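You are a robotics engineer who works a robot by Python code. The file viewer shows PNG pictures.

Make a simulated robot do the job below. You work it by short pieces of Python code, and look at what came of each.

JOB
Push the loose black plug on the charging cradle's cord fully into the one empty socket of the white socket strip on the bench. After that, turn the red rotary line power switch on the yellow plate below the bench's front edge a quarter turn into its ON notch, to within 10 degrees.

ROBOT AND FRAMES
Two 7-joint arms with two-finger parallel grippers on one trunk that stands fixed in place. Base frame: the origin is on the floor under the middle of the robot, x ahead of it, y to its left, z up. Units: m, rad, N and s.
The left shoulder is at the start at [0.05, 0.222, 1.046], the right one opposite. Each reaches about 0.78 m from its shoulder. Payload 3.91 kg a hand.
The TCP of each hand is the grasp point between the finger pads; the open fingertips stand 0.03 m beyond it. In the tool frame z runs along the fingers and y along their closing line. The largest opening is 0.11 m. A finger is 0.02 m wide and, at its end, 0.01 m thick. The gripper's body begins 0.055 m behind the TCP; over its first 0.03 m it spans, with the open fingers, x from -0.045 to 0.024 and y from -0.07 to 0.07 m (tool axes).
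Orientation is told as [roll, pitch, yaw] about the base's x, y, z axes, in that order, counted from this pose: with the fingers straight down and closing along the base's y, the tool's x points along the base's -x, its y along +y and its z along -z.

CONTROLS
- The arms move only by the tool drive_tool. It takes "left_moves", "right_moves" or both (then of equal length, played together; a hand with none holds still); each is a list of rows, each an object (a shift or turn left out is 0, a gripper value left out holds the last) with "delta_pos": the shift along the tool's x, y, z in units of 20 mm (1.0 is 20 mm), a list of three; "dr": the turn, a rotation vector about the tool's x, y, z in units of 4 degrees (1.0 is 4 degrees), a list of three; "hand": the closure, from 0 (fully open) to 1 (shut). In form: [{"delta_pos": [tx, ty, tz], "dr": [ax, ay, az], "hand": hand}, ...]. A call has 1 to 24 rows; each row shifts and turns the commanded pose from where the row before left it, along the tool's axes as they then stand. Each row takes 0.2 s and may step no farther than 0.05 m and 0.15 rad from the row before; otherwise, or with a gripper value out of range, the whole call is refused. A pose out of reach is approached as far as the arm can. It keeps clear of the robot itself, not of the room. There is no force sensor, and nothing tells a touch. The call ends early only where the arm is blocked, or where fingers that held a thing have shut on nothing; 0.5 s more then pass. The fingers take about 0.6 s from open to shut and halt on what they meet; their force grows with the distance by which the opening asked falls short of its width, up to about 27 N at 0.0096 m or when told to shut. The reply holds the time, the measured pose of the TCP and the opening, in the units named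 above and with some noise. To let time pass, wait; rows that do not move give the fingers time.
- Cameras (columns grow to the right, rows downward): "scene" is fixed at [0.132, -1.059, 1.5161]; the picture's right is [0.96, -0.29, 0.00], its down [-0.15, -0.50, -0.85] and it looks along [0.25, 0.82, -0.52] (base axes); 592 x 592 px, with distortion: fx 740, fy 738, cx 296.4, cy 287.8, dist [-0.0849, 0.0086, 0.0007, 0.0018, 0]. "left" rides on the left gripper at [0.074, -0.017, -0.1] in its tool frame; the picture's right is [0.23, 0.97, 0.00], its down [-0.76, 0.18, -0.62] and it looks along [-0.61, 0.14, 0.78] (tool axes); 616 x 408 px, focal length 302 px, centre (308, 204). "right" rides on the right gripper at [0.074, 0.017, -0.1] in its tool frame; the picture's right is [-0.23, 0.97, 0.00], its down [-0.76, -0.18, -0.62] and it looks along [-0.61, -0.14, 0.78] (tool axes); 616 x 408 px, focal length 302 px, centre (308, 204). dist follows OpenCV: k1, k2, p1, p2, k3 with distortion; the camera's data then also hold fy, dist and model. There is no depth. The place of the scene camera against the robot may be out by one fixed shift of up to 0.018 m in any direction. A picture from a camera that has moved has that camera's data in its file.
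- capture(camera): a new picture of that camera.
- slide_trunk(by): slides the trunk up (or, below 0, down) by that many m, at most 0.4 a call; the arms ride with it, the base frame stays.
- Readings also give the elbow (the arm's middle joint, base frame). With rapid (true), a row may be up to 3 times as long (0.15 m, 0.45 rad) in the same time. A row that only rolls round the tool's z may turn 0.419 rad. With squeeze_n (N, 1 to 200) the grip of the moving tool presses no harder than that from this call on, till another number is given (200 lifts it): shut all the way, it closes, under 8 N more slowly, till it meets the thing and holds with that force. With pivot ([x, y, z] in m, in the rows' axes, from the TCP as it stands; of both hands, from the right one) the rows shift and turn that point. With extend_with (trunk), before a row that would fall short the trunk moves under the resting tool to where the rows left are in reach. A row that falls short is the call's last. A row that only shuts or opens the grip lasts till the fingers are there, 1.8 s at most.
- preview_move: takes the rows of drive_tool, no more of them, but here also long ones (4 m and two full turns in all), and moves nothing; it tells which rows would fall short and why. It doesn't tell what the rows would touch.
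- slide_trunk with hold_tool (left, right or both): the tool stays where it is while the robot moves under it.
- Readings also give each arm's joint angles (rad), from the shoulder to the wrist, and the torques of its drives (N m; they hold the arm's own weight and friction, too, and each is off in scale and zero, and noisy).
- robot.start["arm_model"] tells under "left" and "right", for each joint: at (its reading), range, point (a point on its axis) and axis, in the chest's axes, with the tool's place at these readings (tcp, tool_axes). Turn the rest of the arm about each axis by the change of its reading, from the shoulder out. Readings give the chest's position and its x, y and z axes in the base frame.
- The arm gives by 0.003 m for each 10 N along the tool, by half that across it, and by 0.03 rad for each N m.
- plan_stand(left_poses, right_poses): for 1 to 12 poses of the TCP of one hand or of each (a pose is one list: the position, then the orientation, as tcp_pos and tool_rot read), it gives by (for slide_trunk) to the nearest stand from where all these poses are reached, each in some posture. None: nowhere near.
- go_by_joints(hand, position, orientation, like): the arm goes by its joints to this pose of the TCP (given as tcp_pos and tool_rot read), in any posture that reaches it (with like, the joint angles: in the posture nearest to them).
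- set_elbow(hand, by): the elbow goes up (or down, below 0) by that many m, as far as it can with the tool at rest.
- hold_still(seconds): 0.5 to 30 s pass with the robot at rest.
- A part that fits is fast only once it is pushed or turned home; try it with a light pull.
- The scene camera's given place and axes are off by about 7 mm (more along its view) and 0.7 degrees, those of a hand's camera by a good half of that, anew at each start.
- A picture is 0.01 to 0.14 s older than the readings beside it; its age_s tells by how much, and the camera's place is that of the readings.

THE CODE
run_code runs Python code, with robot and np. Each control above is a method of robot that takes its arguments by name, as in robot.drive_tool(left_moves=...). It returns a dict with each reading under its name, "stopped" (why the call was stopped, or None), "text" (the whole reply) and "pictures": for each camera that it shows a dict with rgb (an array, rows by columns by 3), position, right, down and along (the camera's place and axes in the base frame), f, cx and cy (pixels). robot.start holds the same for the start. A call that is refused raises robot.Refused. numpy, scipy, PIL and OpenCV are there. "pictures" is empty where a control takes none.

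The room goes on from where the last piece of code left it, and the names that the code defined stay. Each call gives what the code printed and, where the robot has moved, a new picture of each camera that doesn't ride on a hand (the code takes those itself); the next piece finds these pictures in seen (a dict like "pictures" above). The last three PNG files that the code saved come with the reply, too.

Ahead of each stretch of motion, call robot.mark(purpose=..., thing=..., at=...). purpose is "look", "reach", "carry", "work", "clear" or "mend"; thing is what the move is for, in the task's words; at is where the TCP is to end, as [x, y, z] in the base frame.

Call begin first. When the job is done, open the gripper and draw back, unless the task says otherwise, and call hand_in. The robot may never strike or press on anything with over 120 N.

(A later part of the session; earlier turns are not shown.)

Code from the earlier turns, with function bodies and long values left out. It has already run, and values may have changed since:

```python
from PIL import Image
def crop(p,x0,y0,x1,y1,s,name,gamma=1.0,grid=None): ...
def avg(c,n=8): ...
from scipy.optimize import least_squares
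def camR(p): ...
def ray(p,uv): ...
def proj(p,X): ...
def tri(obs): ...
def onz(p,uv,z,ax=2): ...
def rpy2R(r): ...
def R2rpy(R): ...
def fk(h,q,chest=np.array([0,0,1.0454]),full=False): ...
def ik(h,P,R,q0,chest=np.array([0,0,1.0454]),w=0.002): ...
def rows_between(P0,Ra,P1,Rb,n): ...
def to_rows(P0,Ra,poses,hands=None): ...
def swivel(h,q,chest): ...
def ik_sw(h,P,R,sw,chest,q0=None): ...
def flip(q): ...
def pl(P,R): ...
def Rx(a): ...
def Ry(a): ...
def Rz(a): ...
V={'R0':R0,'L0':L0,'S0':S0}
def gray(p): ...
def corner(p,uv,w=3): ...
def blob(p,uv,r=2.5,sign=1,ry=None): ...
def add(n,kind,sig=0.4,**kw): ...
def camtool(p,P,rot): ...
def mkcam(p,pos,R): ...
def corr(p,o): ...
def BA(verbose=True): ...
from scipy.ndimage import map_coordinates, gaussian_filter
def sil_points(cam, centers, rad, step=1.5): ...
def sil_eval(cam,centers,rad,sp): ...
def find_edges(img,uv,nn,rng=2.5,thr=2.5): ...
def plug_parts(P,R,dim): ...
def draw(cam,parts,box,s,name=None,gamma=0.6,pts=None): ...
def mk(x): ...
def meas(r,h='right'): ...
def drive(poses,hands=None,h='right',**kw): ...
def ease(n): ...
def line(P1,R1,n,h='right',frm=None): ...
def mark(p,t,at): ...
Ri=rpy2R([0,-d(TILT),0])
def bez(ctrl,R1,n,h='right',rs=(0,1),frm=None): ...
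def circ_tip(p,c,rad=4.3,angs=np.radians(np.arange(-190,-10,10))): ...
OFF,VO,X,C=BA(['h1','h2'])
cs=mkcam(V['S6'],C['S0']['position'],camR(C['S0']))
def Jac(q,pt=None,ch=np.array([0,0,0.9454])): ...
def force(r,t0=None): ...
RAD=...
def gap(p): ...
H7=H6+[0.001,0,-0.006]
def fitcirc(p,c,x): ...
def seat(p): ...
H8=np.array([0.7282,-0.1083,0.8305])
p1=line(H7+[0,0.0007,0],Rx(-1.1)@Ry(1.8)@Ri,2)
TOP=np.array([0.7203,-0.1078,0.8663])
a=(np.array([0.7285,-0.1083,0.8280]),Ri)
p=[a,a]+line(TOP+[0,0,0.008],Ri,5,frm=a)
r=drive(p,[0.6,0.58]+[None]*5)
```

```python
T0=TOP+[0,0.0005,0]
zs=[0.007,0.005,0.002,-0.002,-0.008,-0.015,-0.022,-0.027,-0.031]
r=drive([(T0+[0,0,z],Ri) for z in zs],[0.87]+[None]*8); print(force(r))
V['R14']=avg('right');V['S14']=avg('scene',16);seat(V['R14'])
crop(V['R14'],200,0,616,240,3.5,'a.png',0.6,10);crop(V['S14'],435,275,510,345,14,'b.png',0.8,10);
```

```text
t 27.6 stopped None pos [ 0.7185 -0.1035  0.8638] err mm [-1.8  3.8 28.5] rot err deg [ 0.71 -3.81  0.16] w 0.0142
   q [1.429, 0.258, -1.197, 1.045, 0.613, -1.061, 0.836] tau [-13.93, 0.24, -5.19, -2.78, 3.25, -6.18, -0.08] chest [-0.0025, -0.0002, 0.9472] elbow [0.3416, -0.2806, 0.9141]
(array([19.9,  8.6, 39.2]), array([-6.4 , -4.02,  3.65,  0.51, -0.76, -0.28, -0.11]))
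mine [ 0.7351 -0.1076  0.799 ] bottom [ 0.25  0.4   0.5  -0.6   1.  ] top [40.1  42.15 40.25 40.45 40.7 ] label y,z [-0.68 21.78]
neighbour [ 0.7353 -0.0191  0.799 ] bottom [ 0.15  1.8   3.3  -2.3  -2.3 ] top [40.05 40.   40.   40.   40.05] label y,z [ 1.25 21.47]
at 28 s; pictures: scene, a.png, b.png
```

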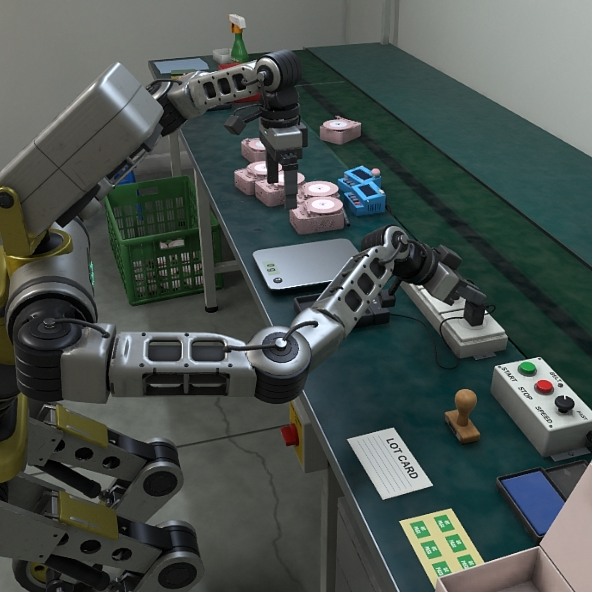

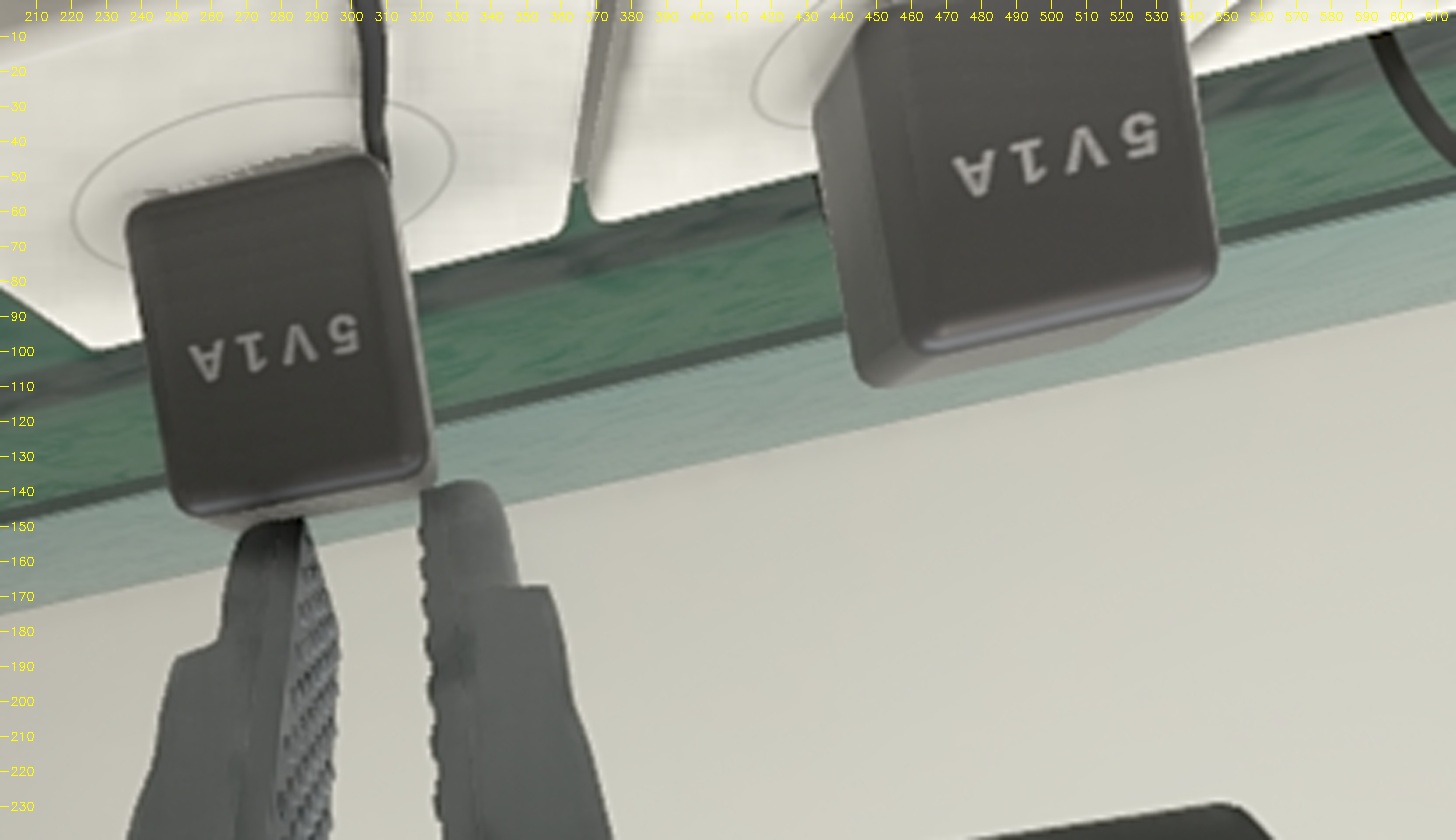

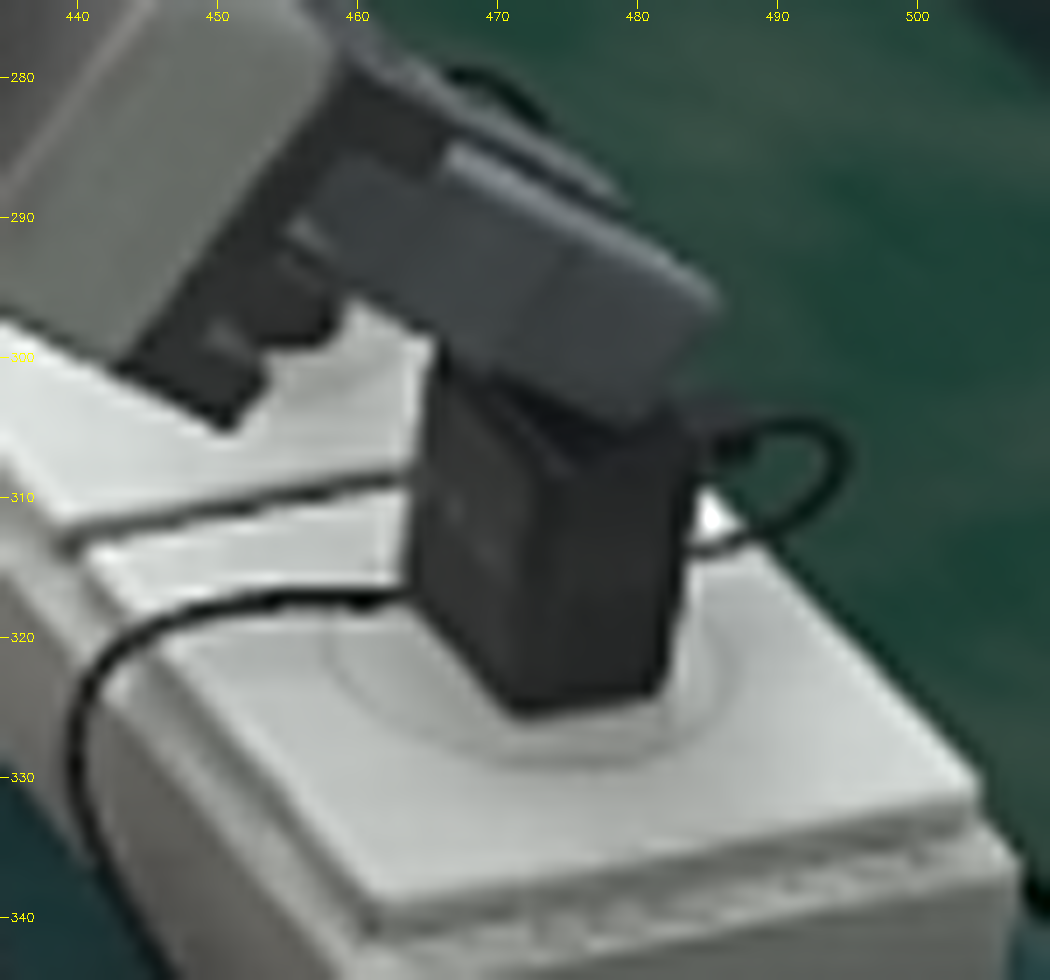

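```python
crop(V['R14'],270,15,340,70,16,'c.png',0.6,10)
mark('clear','plug',T0+[0,0,0.005])
r=drive(line(T0+[0,0,0.005],Ri,5))
V['R15']=avg('right');V['S15']=avg('scene',16);seat(V['R15'])
crop(V['R15'],220,0,360,110,9,'a.png',0.6,10);crop(V['S15'],435,275,510,345,14,'b.png',0.8,10);
```

```text
t 29.0 stopped None pos [ 0.7195 -0.1066  0.8712] err mm [-0.8  0.7 -0.1] rot err deg [ 0.14 -0.14  0.01] w 0.0143
   q [1.468, 0.232, -1.176, 0.988, 0.677, -1.122, 0.768] tau [20.65, -0.01, 3.02, 1.89, -0.25, 0.64, -0.04] chest [0.0001, 0.0001, 0.9464] elbow [0.3429, -0.2729, 0.9243]
mine [ 0.7364 -0.1071  0.7994] bottom [ 0.35  0.8  -1.4  -1.    1.85] top [40.25 40.65 40.95 41.35 41.45] label y,z [-1.79 22.01]
neighbour [12063.3228  4476.0196 -5638.3401] bottom [-2.3  -2.15 -2.05 -1.95 -1.8 ] top [37.2  37.3  37.4  37.55 37.7 ] label y,z [nan nan]
at 29 s; pictures: scene, c.png, a.png, b.png
```

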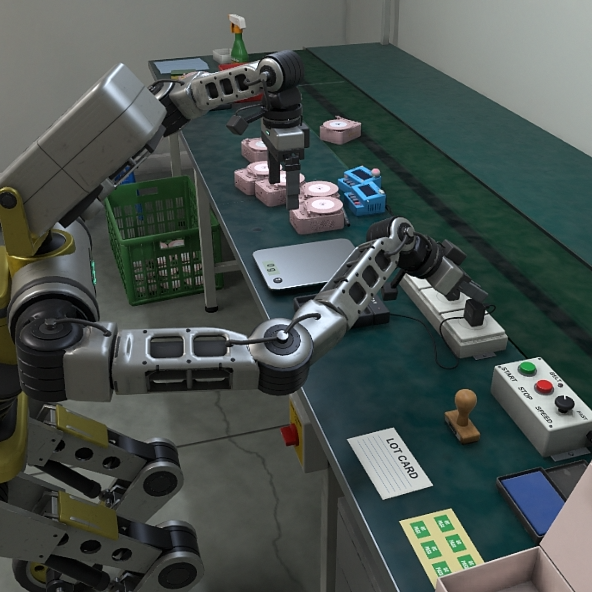

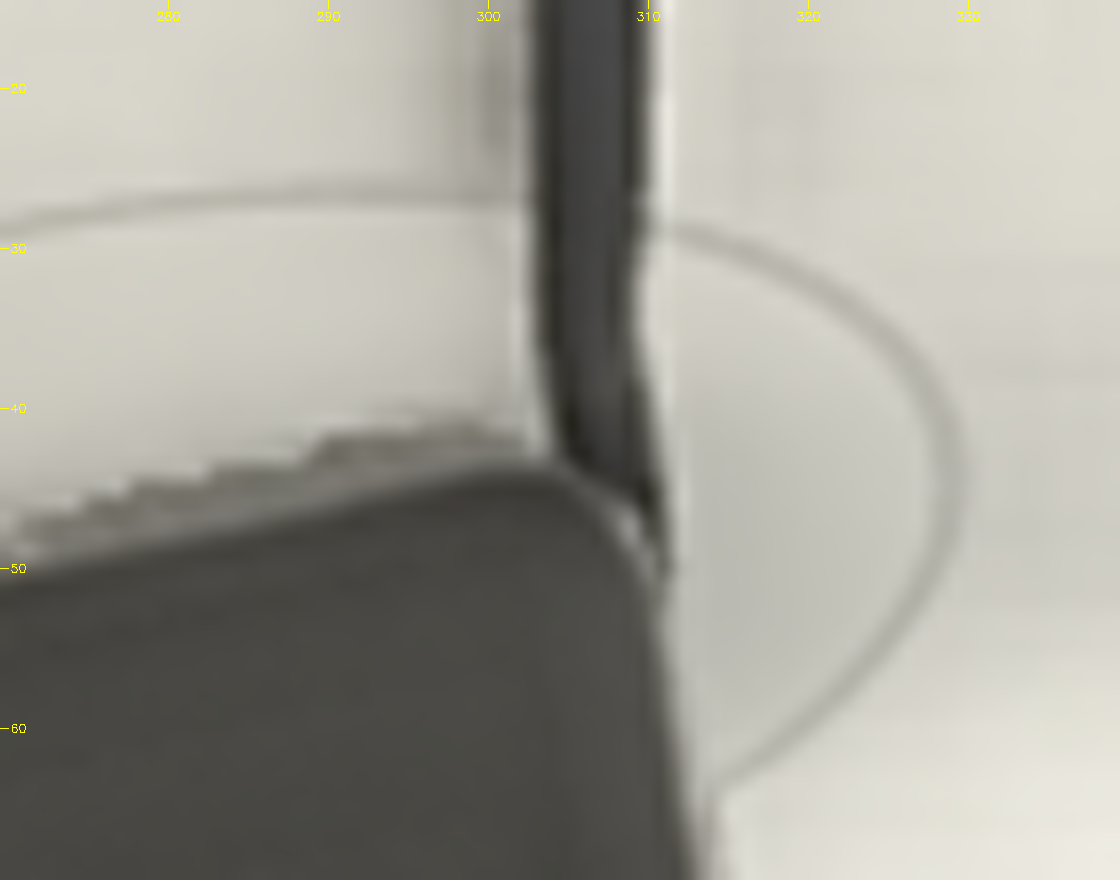

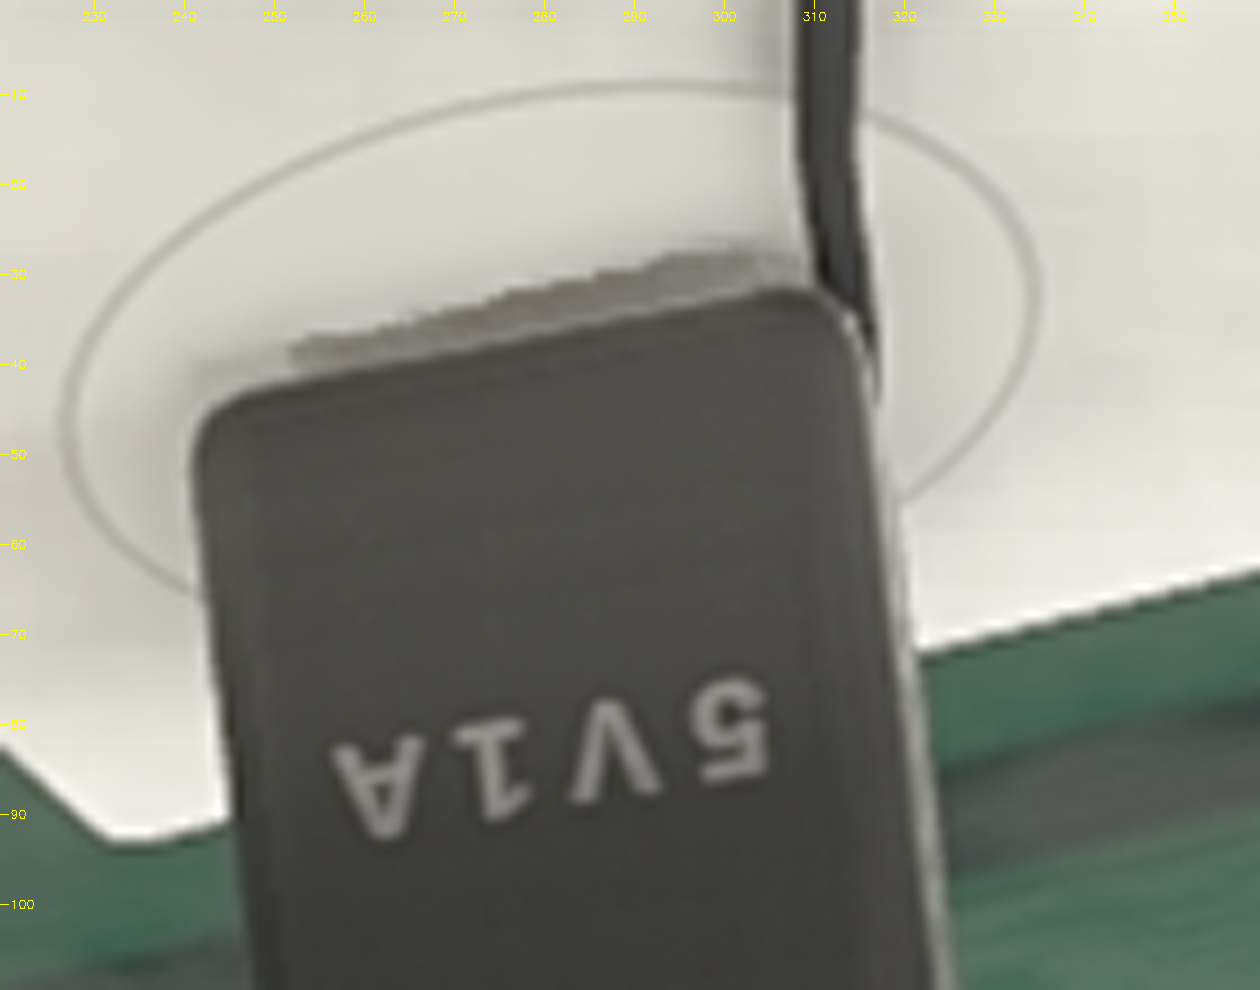

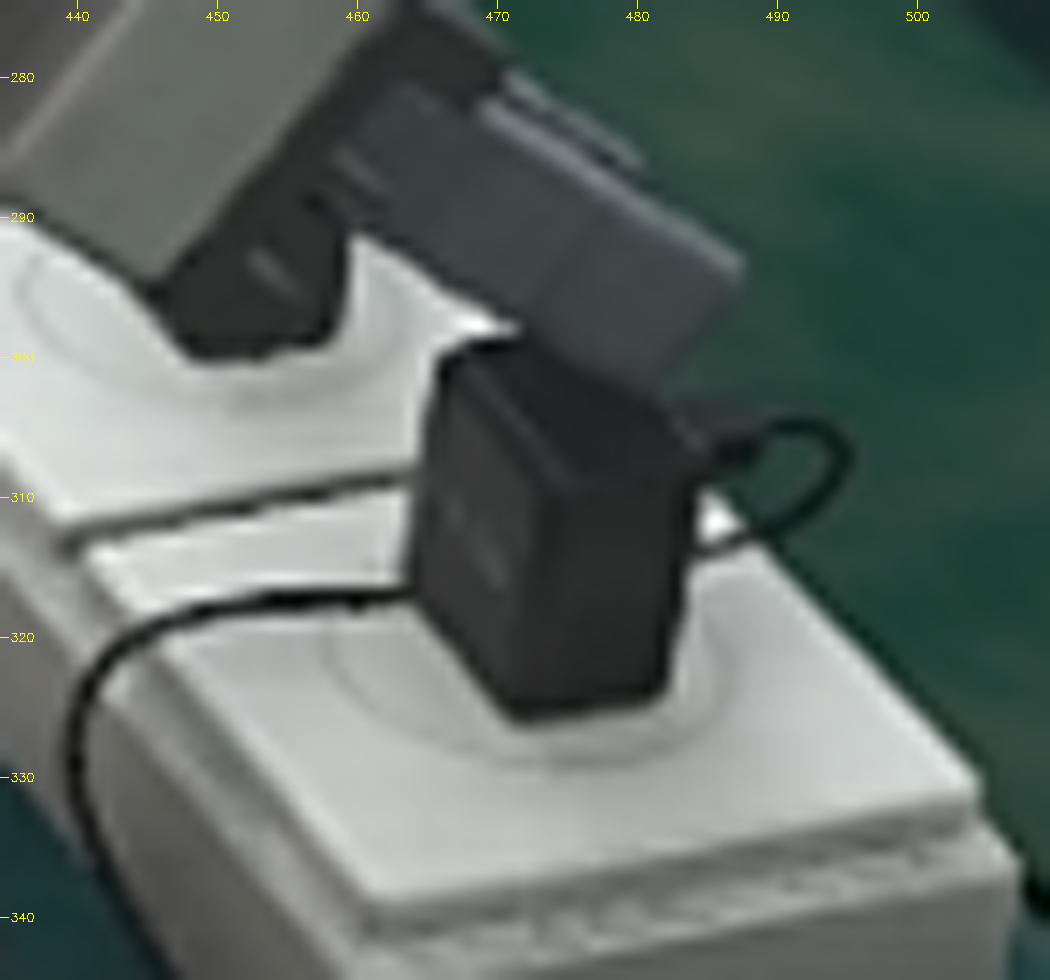

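```python
def trace(p,pts,w=3):
    g=gray(p); pts=np.array(pts,float); t=np.gradient(pts,axis=0); t/=np.linalg.norm(t,axis=1)[:,None]; nn=np.stack([t[:,1],-t[:,0]],1); s=np.arange(-w,w+.01,.1); out=[]
    for u,n in zip(pts,nn):
        pr=map_coordinates(g,[u[1]+n[1]*s,u[0]+n[0]*s],order=1,mode='nearest'); ww=np.clip((min(pr[0],pr[-1])+pr.min())/2+5-pr,0,None); out.append(u+n*(ww*s).sum()/ww.sum())
    return np.array(out)
sp=trace(V['S12'],[(462,317),(459,317),(446,319.7),(443,321.5),(441,324),(439.7,328),(440,333)],2.5)
sp15=trace(V['S15'],[(462,317),(459,317),(456,317.3),(452,317.7),(449,318.5),(446,319.7),(443,321.5),(441,324),(439.7,328),(440,333)],2.5); print(sp,sp15)
rc=trace(V['R12'],[(335.5,127),(336,120),(338,110),(337,97),(332,80),(322,59),(306,38),(285,20),(260,6)],9)
rc=np.concatenate([np.linspace(rc[i],rc[i+1],30) for i in range(len(rc)-1)])
c12=corr(V['R12'],OFF['R']); c12=mkcam(c12,c12['position']+(X['h1']+X['h2'])/2-[0.7362,-0.1079,0.7998],camR(c12))
for u in sp15:
    res=[tri([(cs,u),(c12,v)]) for v in rc]; k=np.argmin([np.linalg.norm(q[1][1]) for q in res]); print(np.round(u,1),np.round(rc[k]),res[k][0])
crop(V['R12'],100,0,400,160,5,'a.png',0.6,20);crop(V['S15'],370,260,520,385,8,'b.png',0.6,10);
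```

```text
[[462.     317.0448]
 [459.0295 317.175 ]
 [445.92   319.4155]
 [442.8948 321.3777]
 [440.8453 323.9215]
 [439.7161 328.0018]
 [440.3812 332.9771]] [[462.     317.16  ]
 [459.0127 317.2549]
 [456.0156 317.4564]
 [452.0318 317.8854]
 [448.9458 318.3375]
 [445.8    319.3001]
 [442.6942 321.1445]
 [440.7695 323.883 ]
 [439.7242 328.0027]
 [440.7411 332.9555]]
[462.  317.2] [336. 123.] [ 0.725  -0.0916  0.8002]
[459.  317.3] [336. 121.] [ 0.7192 -0.0913  0.8009]
[456.  317.5] [337. 118.] [ 0.7135 -0.0909  0.8013]
[452.  317.9] [338. 111.] [ 0.7061 -0.0902  0.8014]
[448.9 318.3] [338. 106.] [ 0.7002 -0.09    0.8015]
[445.8 319.3] [337.  96.] [ 0.6942 -0.0899  0.8006]
[442.7 321.1] [331.  82.] [ 0.688  -0.0908  0.7984]
[440.8 323.9] [321.  61.] [ 0.684  -0.0923  0.7943]
[439.7 328. ] [303.  35.] [ 0.681  -0.0956  0.7883]
[440.7 333. ] [277.  14.] [ 0.6809 -0.1013  0.7815]
at 29 s; pictures: a.png, b.png
```

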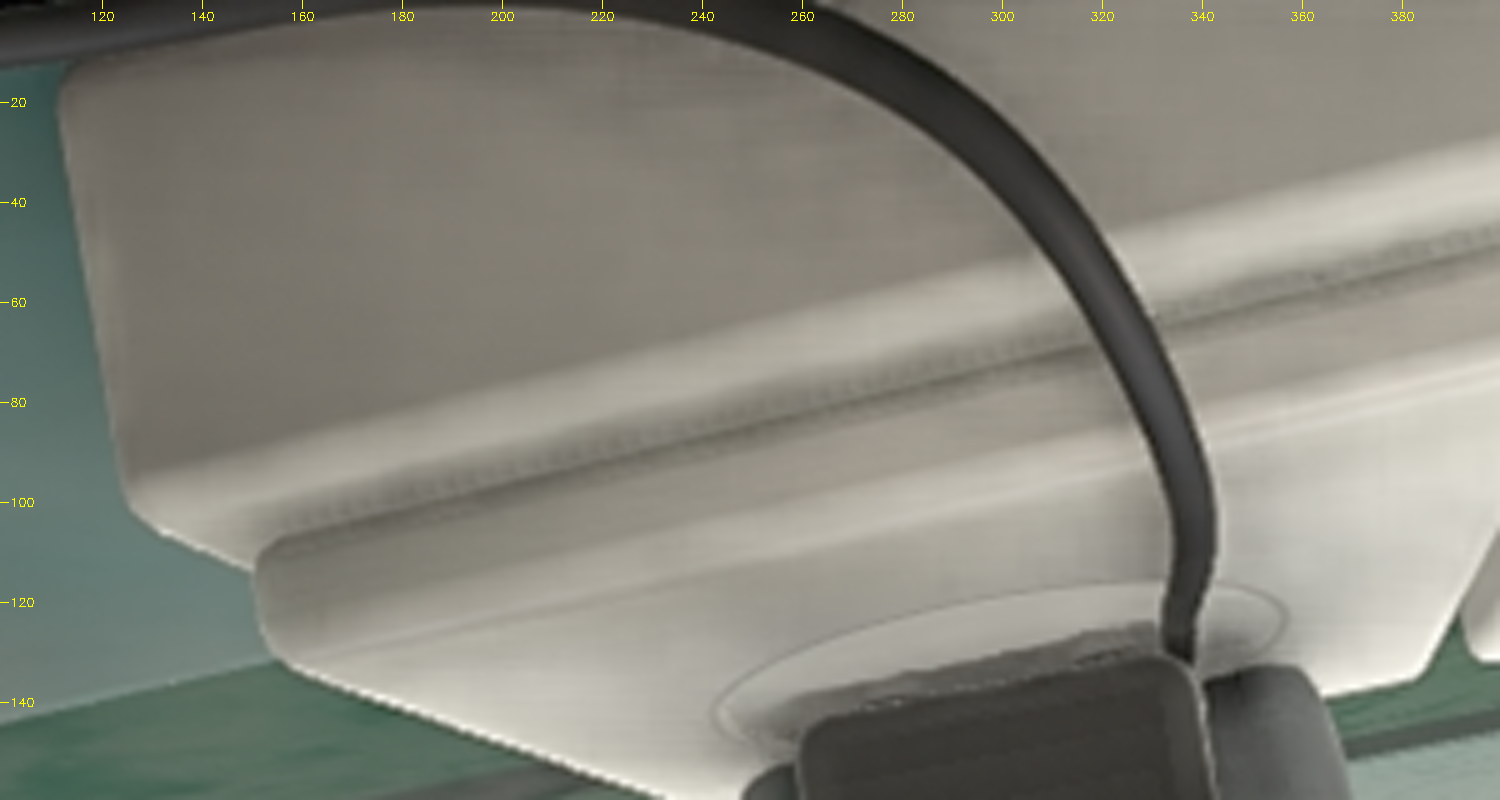

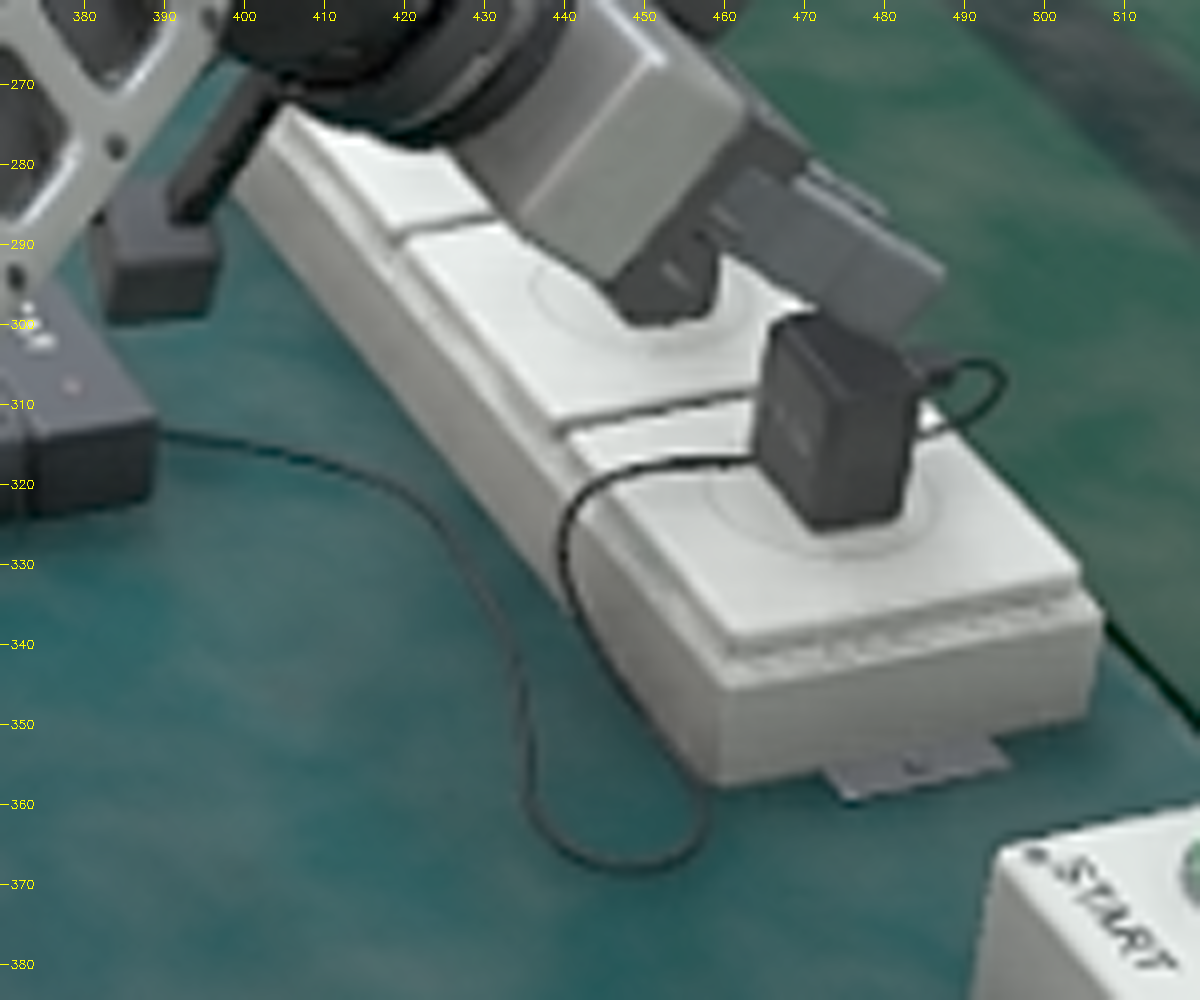

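```python
print('base corner',tri([(C['S0'],(461,345.5)),(C['R0'],(391.5,223))]))
CG=np.array([0.6888,-0.0915,0.7943])-0.0285*Ri[:,2]
mark('mend',"cradle's cord, pinched under the plug",CG)
p=bez([np.array([0.675,-0.10,0.878]),CG-0.028*Ri[:,2],CG],Ri,9)
r=drive(p,[None,0.8]+[None]*7); print(force(r))
V['R16']=avg('right');V['S16']=avg('scene',16)
crop(V['R16'],180,80,420,280,5.5,'a.png',0.6,10);crop(V['S16'],410,285,500,360,13,'b.png',0.7,10);
```

```text
base corner (array([ 0.6928, -0.155 ,  0.7897]), [array([ 0.5, -0.5]), array([-0.2, -0.6])])
t 31.1 stopped None pos [ 0.6648 -0.0922  0.8117] err mm [-1.5 -0.7 -0.1] rot err deg [ 0.07 -0.14 -0.08] w 0.0221
   q [1.325, 0.353, -1.237, 1.339, 0.545, -1.204, 1.0] tau [16.93, -0.35, 3.51, 1.55, -0.39, 0.95, 0.07] chest [-0.0003, -0.0006, 0.946] elbow [0.3274, -0.3102, 0.8833]
(array([-3.8, -0.5,  3. ]), array([-2.21, -0.72,  1.21,  0.06, -0.1 , -0.05,  0.04]))
at 31 s; pictures: scene, a.png, b.png
```

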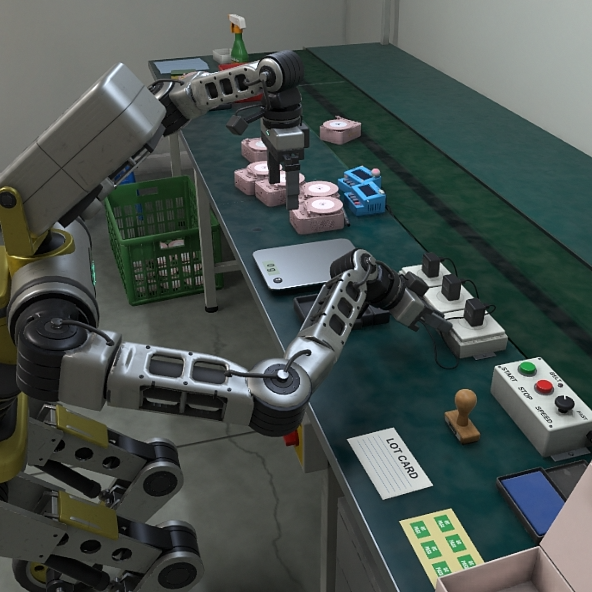

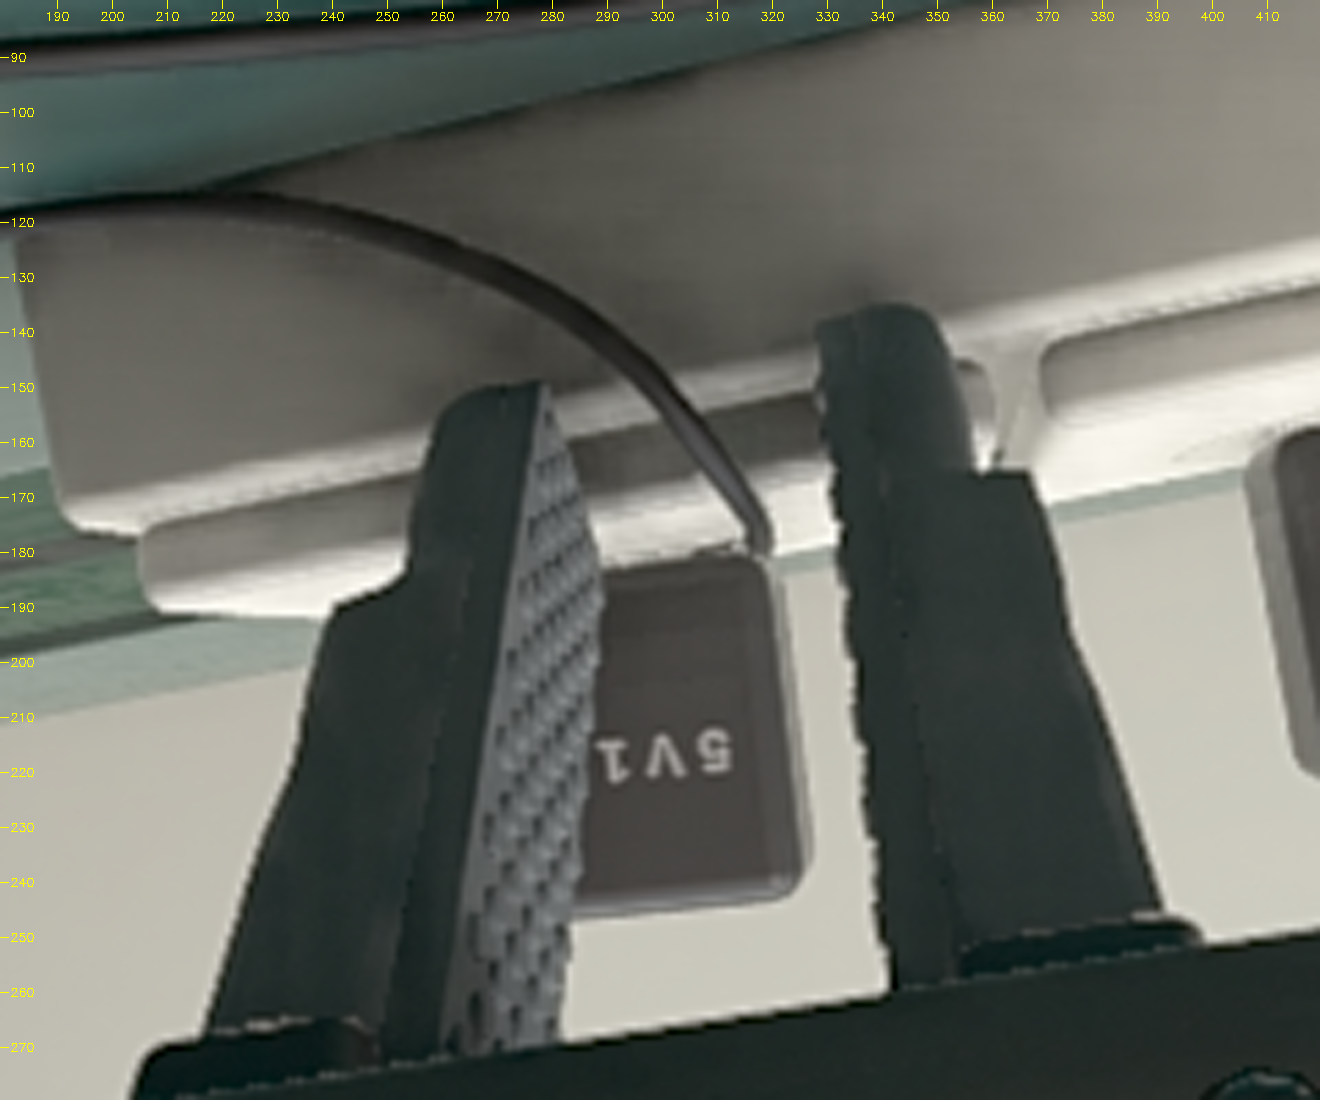

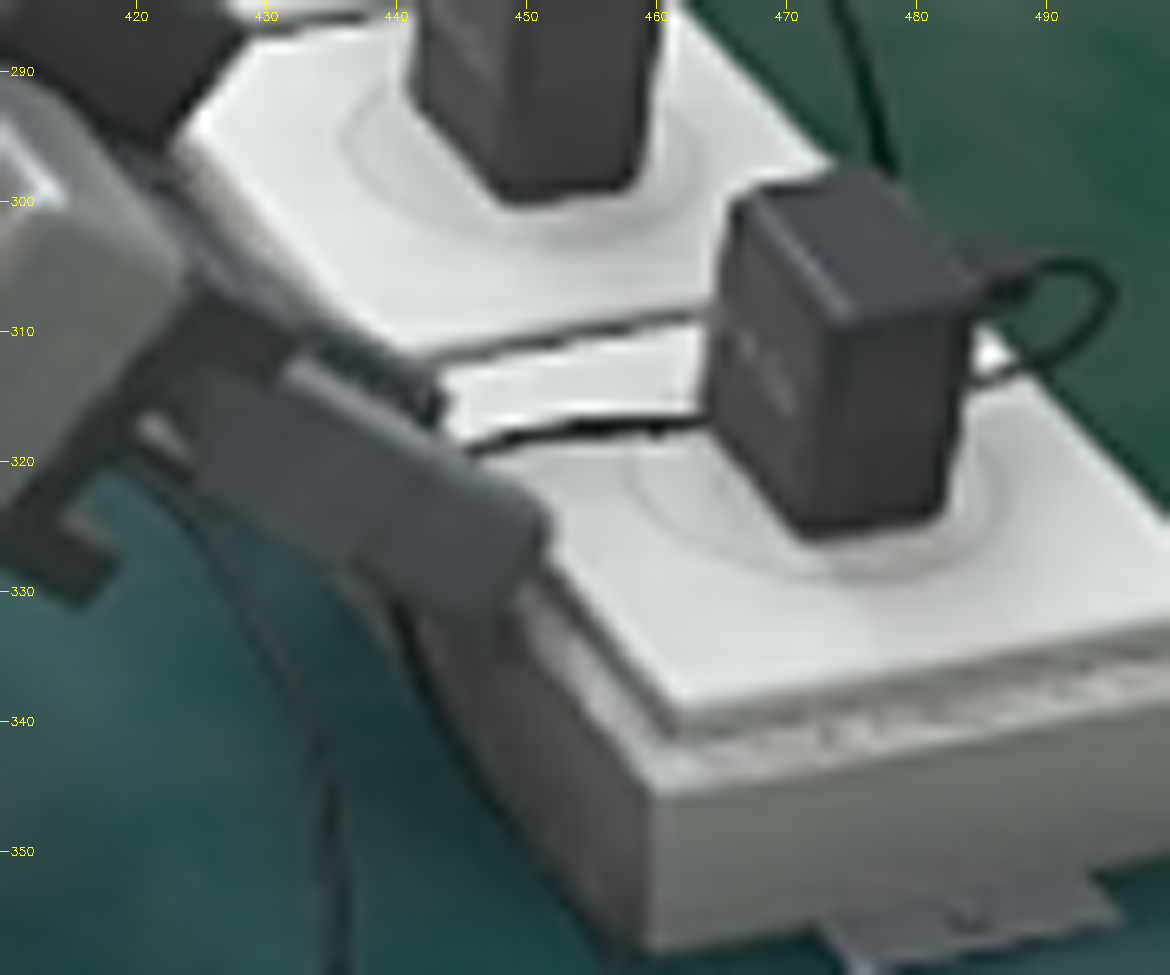

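```python
CG1=CG+[0.001,0,0]
r=drive([(CG1,Ri),(CG1,Ri)],[0.95,1.0],squeeze_n=16)
V['R17']=avg('right',4);a=crop(V['R17'],220,100,400,260,4,None,0.6,10)
if 0.0008<r['right_gripper_width']<0.005:
    CG2=CG1+[0.0,0.026,0.002]
    mark('mend',"cradle's cord, out from under the plug",CG2)
    r=drive(line(CG2,Ri,6)); print(force(r))
V['R18']=avg('right');V['S18']=avg('scene',16)
Image.fromarray(np.hstack([a,crop(V['R18'],180,110,400,270,4,None,0.6,10)])).save('a.png');crop(V['S18'],410,285,500,360,13,'b.png',0.7,10);
```

```text
t 33.7 stopped None pos [ 0.6653 -0.0902  0.8124] err mm [-2.   1.3  0.6] rot err deg [ 0.07 -0.08  0.15] w 0.002
   q [1.325, 0.347, -1.236, 1.333, 0.548, -1.201, 0.993] tau [16.25, 1.08, 3.09, 0.4, -0.32, 0.53, 0.01] chest [-0.0006, -0.0005, 0.946] elbow [0.3255, -0.3063, 0.883]
t 35.3 stopped None pos [ 0.667  -0.0801  0.8154] err mm [ -0.3 -14.6   1.6] rot err deg [-0.81 -0.13 -1.9 ] w 0.0015
   q [1.335, 0.29, -1.239, 1.29, 0.517, -1.244, 1.018] tau [15.25, -8.92, 2.4, 6.61, 1.58, 6.27, 0.03] chest [-0.0011, -0.0002, 0.9456] elbow [0.3329, -0.2881, 0.8844]
(array([-23.2, -26.7,  10.3]), array([-1.96,  4.21,  1.35,  1.04,  0.25,  0.29, -0.  ]))
at 35 s; pictures: scene, a.png, b.png
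```

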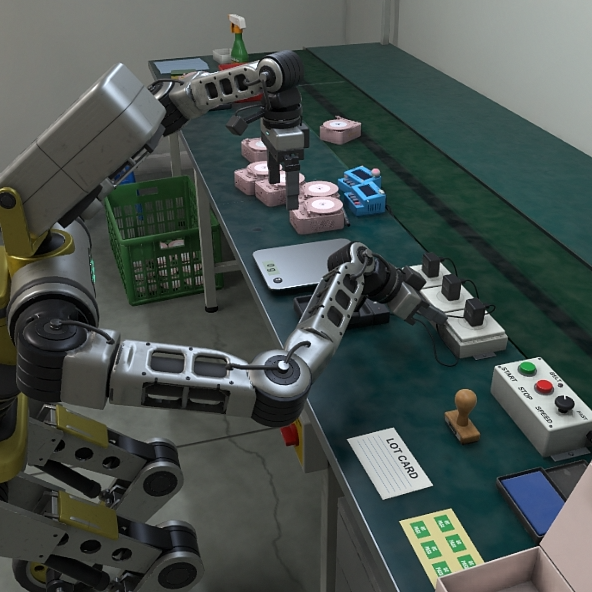

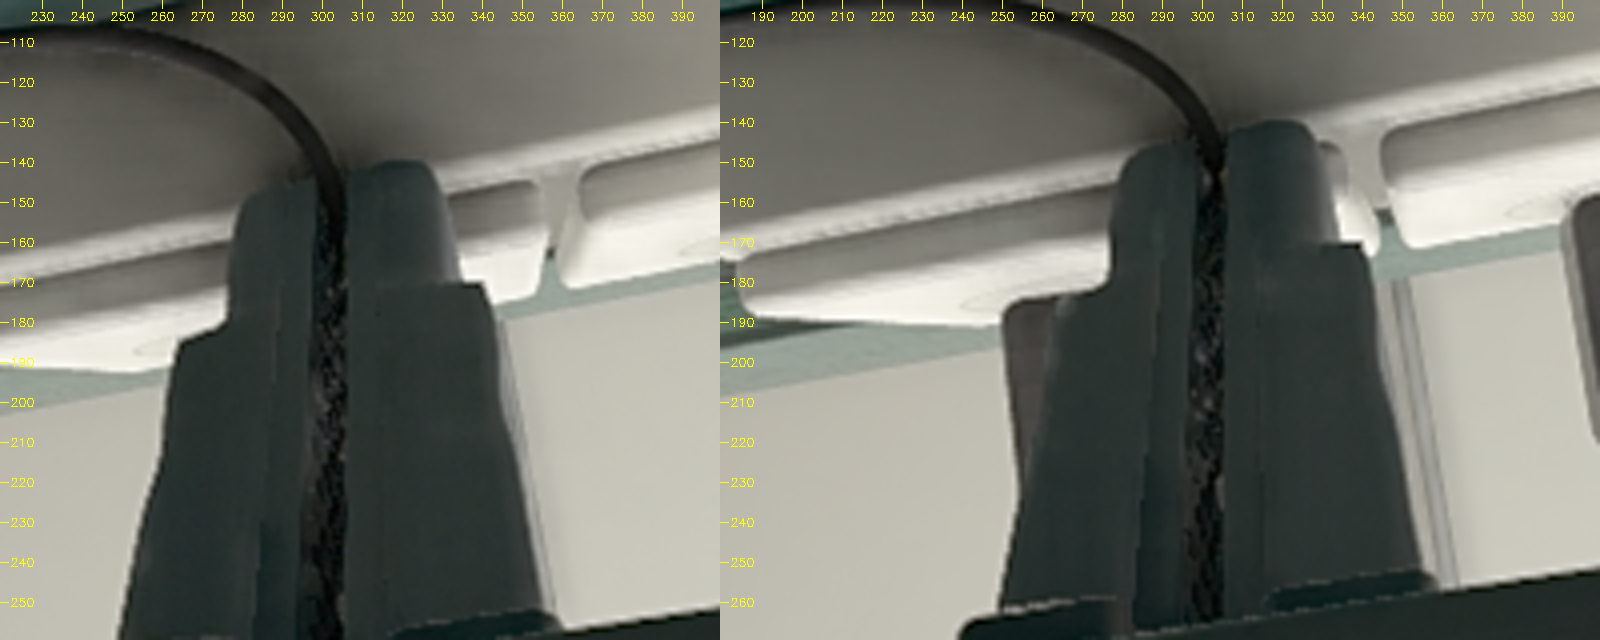

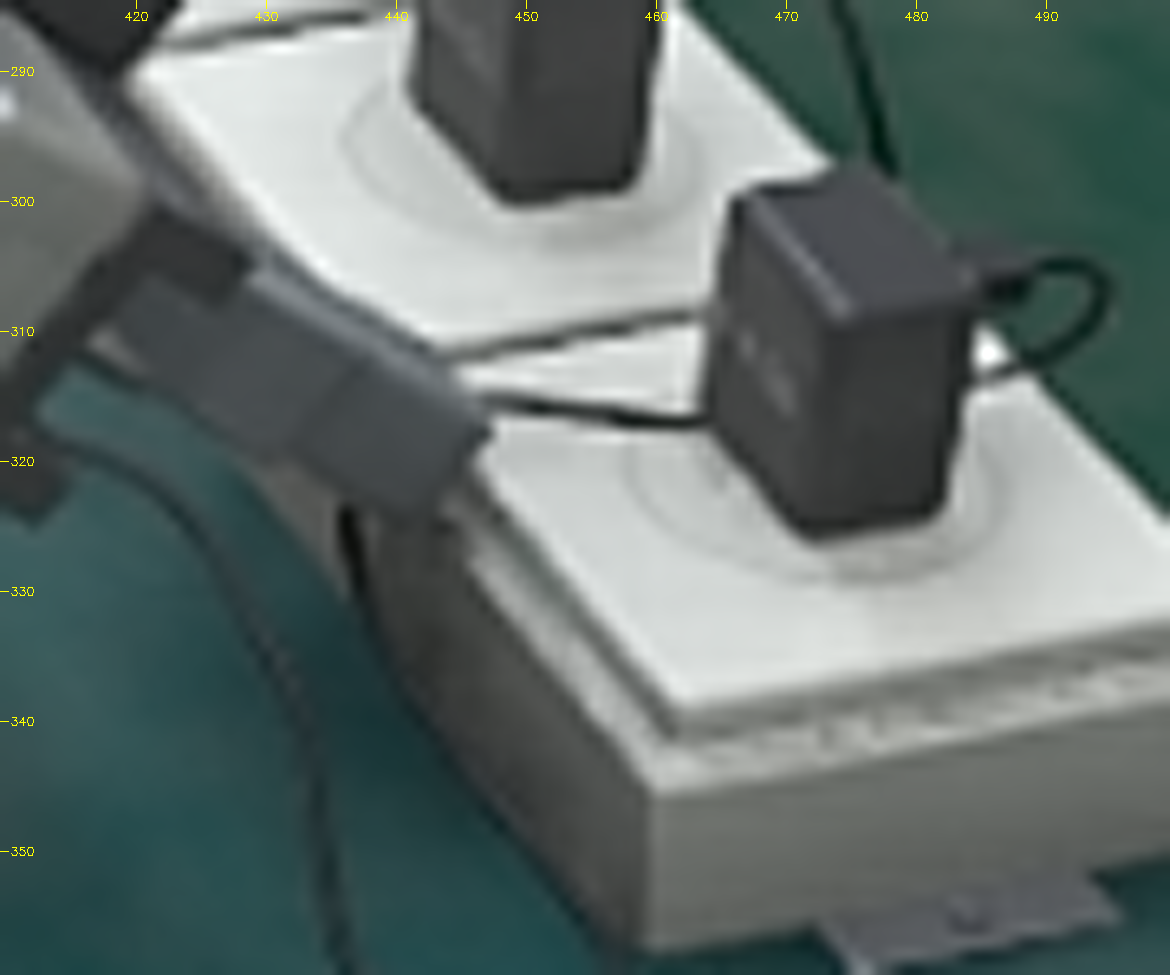

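```python
pts=[[0.6663,-0.074,0.8165],[0.6663,-0.078,0.8195],[0.667,-0.076,0.822],[0.668,-0.072,0.824],[0.6687,-0.069,0.825],[0.669,-0.067,0.8255]]
mark('mend',"cradle's cord, out from under the plug",pts[-1])
r=drive([(np.array(p),Ri) for p in pts]); tau1=np.array([18.3,-0.1,3.6,1.8,-0.35,0.9,0.03]); print(force(r,tau1))
V['R19']=avg('right');V['S19']=avg('scene',16)
crop(V['R19'],180,90,400,260,6,'a.png',0.6,10);crop(V['S19'],410,285,500,360,13,'b.png',0.7,10);
```

```text
t 36.8 stopped None pos [ 0.67   -0.0727  0.8224] err mm [ 1.  -5.7 -3.1] rot err deg [-0.28  0.26 -0.59] w 0.0021
   q [1.361, 0.281, -1.25, 1.269, 0.553, -1.223, 1.002] tau [20.11, -3.17, 3.89, 4.61, 0.38, 1.33, 0.02] chest [0.0004, -0.0009, 0.9466] elbow [0.3385, -0.2867, 0.8939]
(array([ 7.1, -3.8, -3.2]), array([ 0.72,  0.44, -0.22, -0.09,  0.09,  0.03, -0.01]))
at 37 s; pictures: scene, a.png, b.png
```

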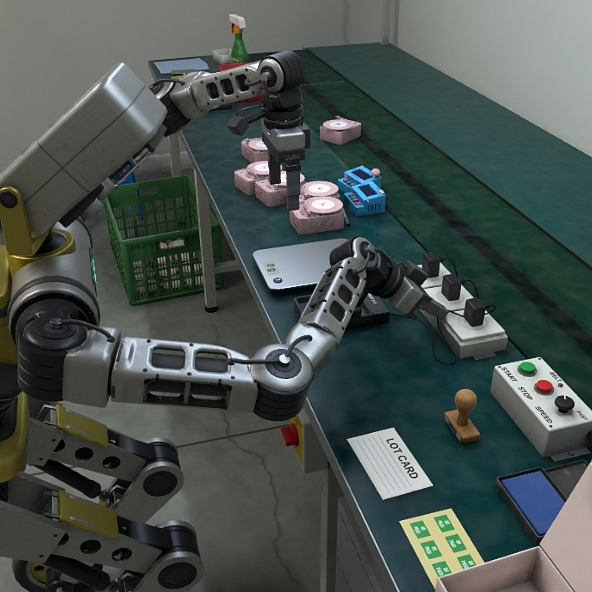

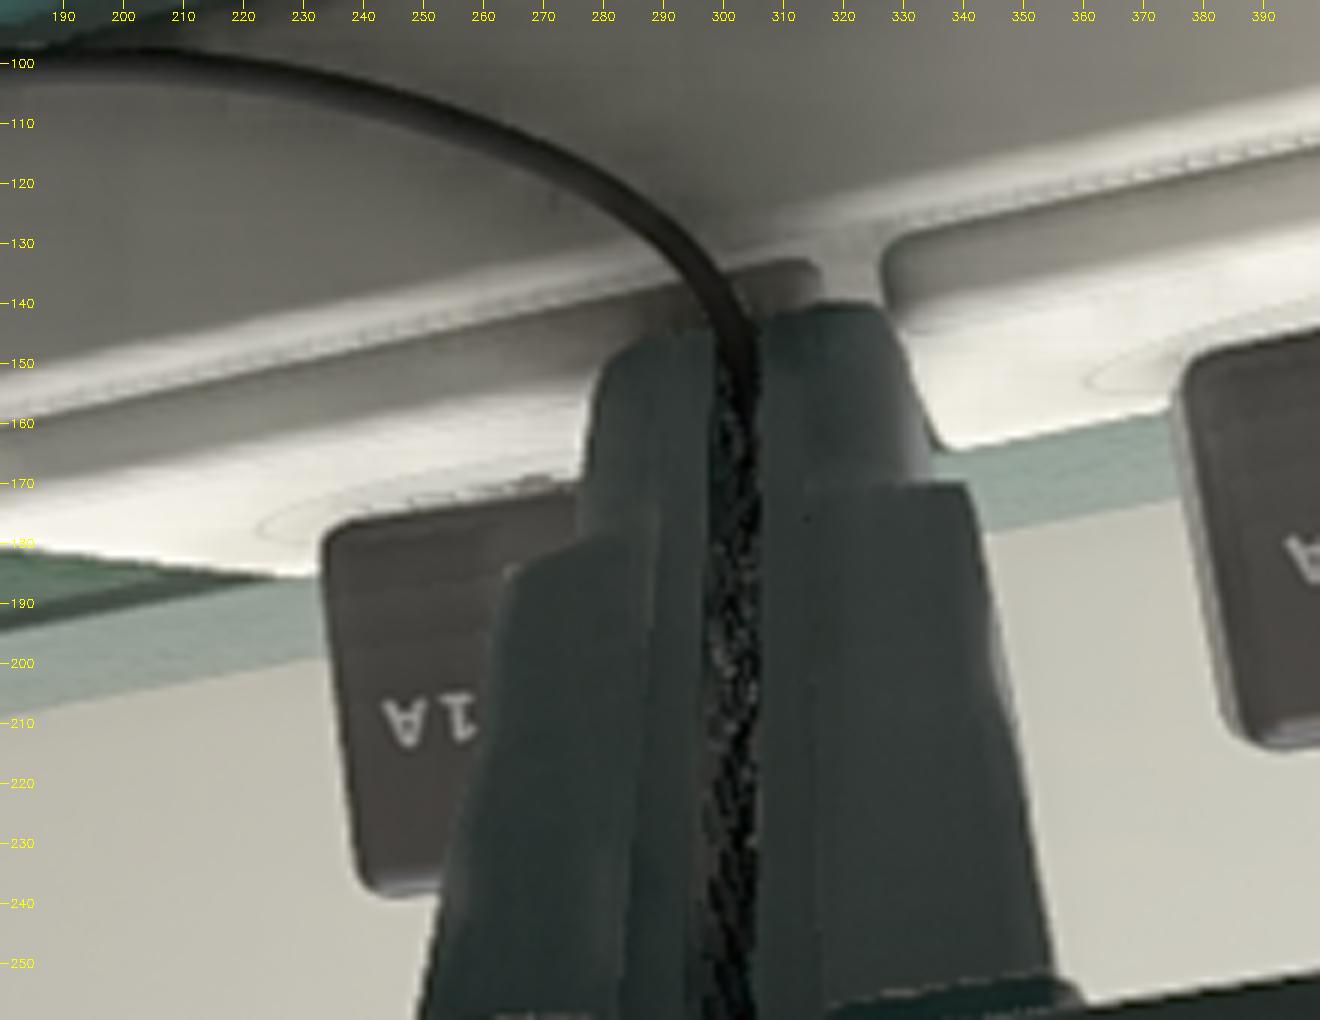

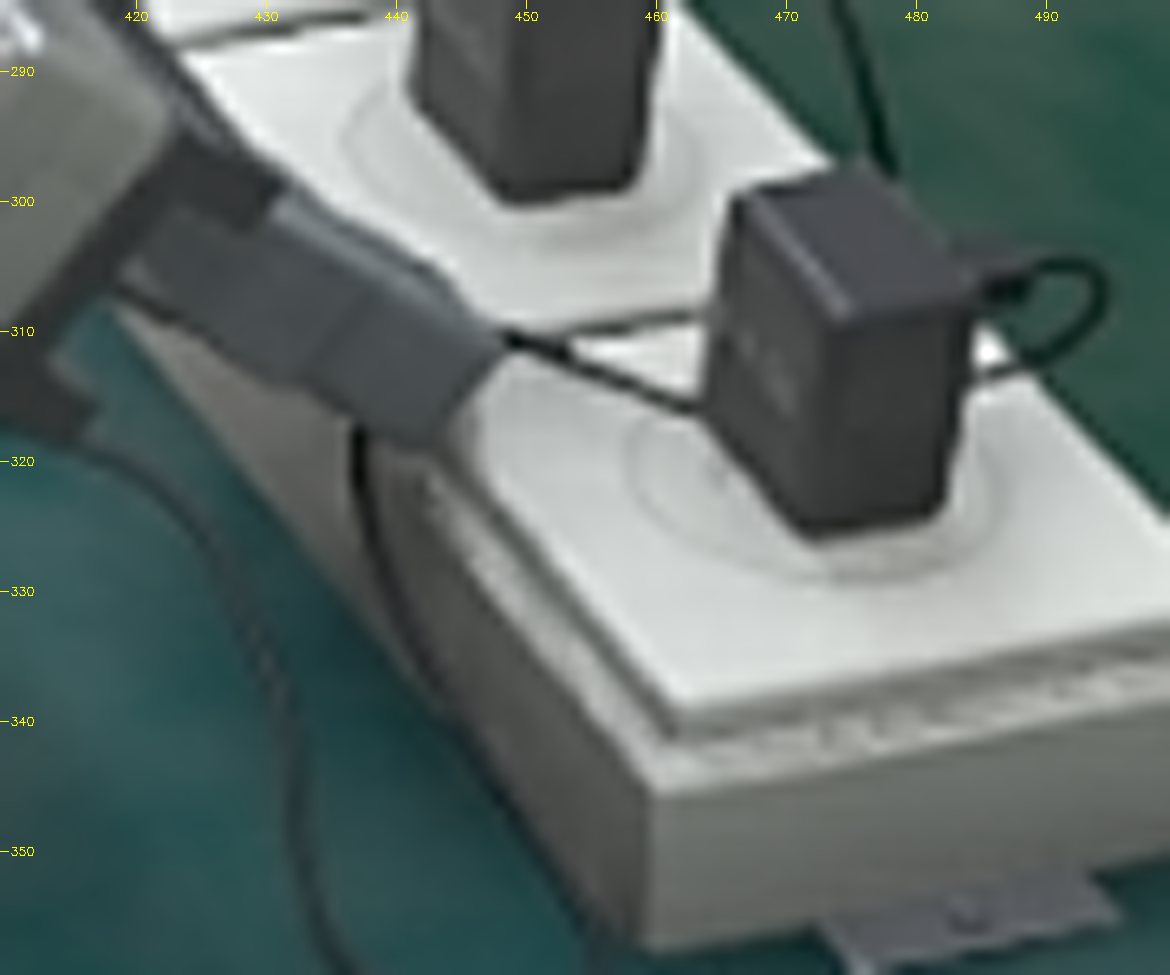

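```python
CG3=np.array([0.675,-0.052,0.825])
mark('mend',"cradle's cord, out from under the plug",CG3)
r=drive(line(CG3,Ri,5)); print(force(r,tau1))
V['R20']=avg('right');V['S20']=avg('scene',16)
crop(V['R20'],150,90,400,260,5.5,'a.png',0.6,10);crop(V['S20'],410,285,500,360,13,'b.png',0.7,10);
```

```text
t 38.2 stopped None pos [ 0.6741 -0.065   0.8244] err mm [ -0.9 -13.   -0.6] rot err deg [-1.17  0.83 -1.48] w 0.0018
   q [1.375, 0.23, -1.25, 1.206, 0.55, -1.243, 0.993] tau [19.5, -8.3, 3.45, 6.35, 0.84, 6.94, 0.16] chest [-0.0004, -0.0014, 0.9457] elbow [0.3428, -0.2709, 0.8984]
(array([-26.1, -26.9,   4.8]), array([ 0.94,  4.76, -0.26,  0.94,  0.39,  0.31,  0.13]))
at 38 s; pictures: scene, a.png, b.png
```

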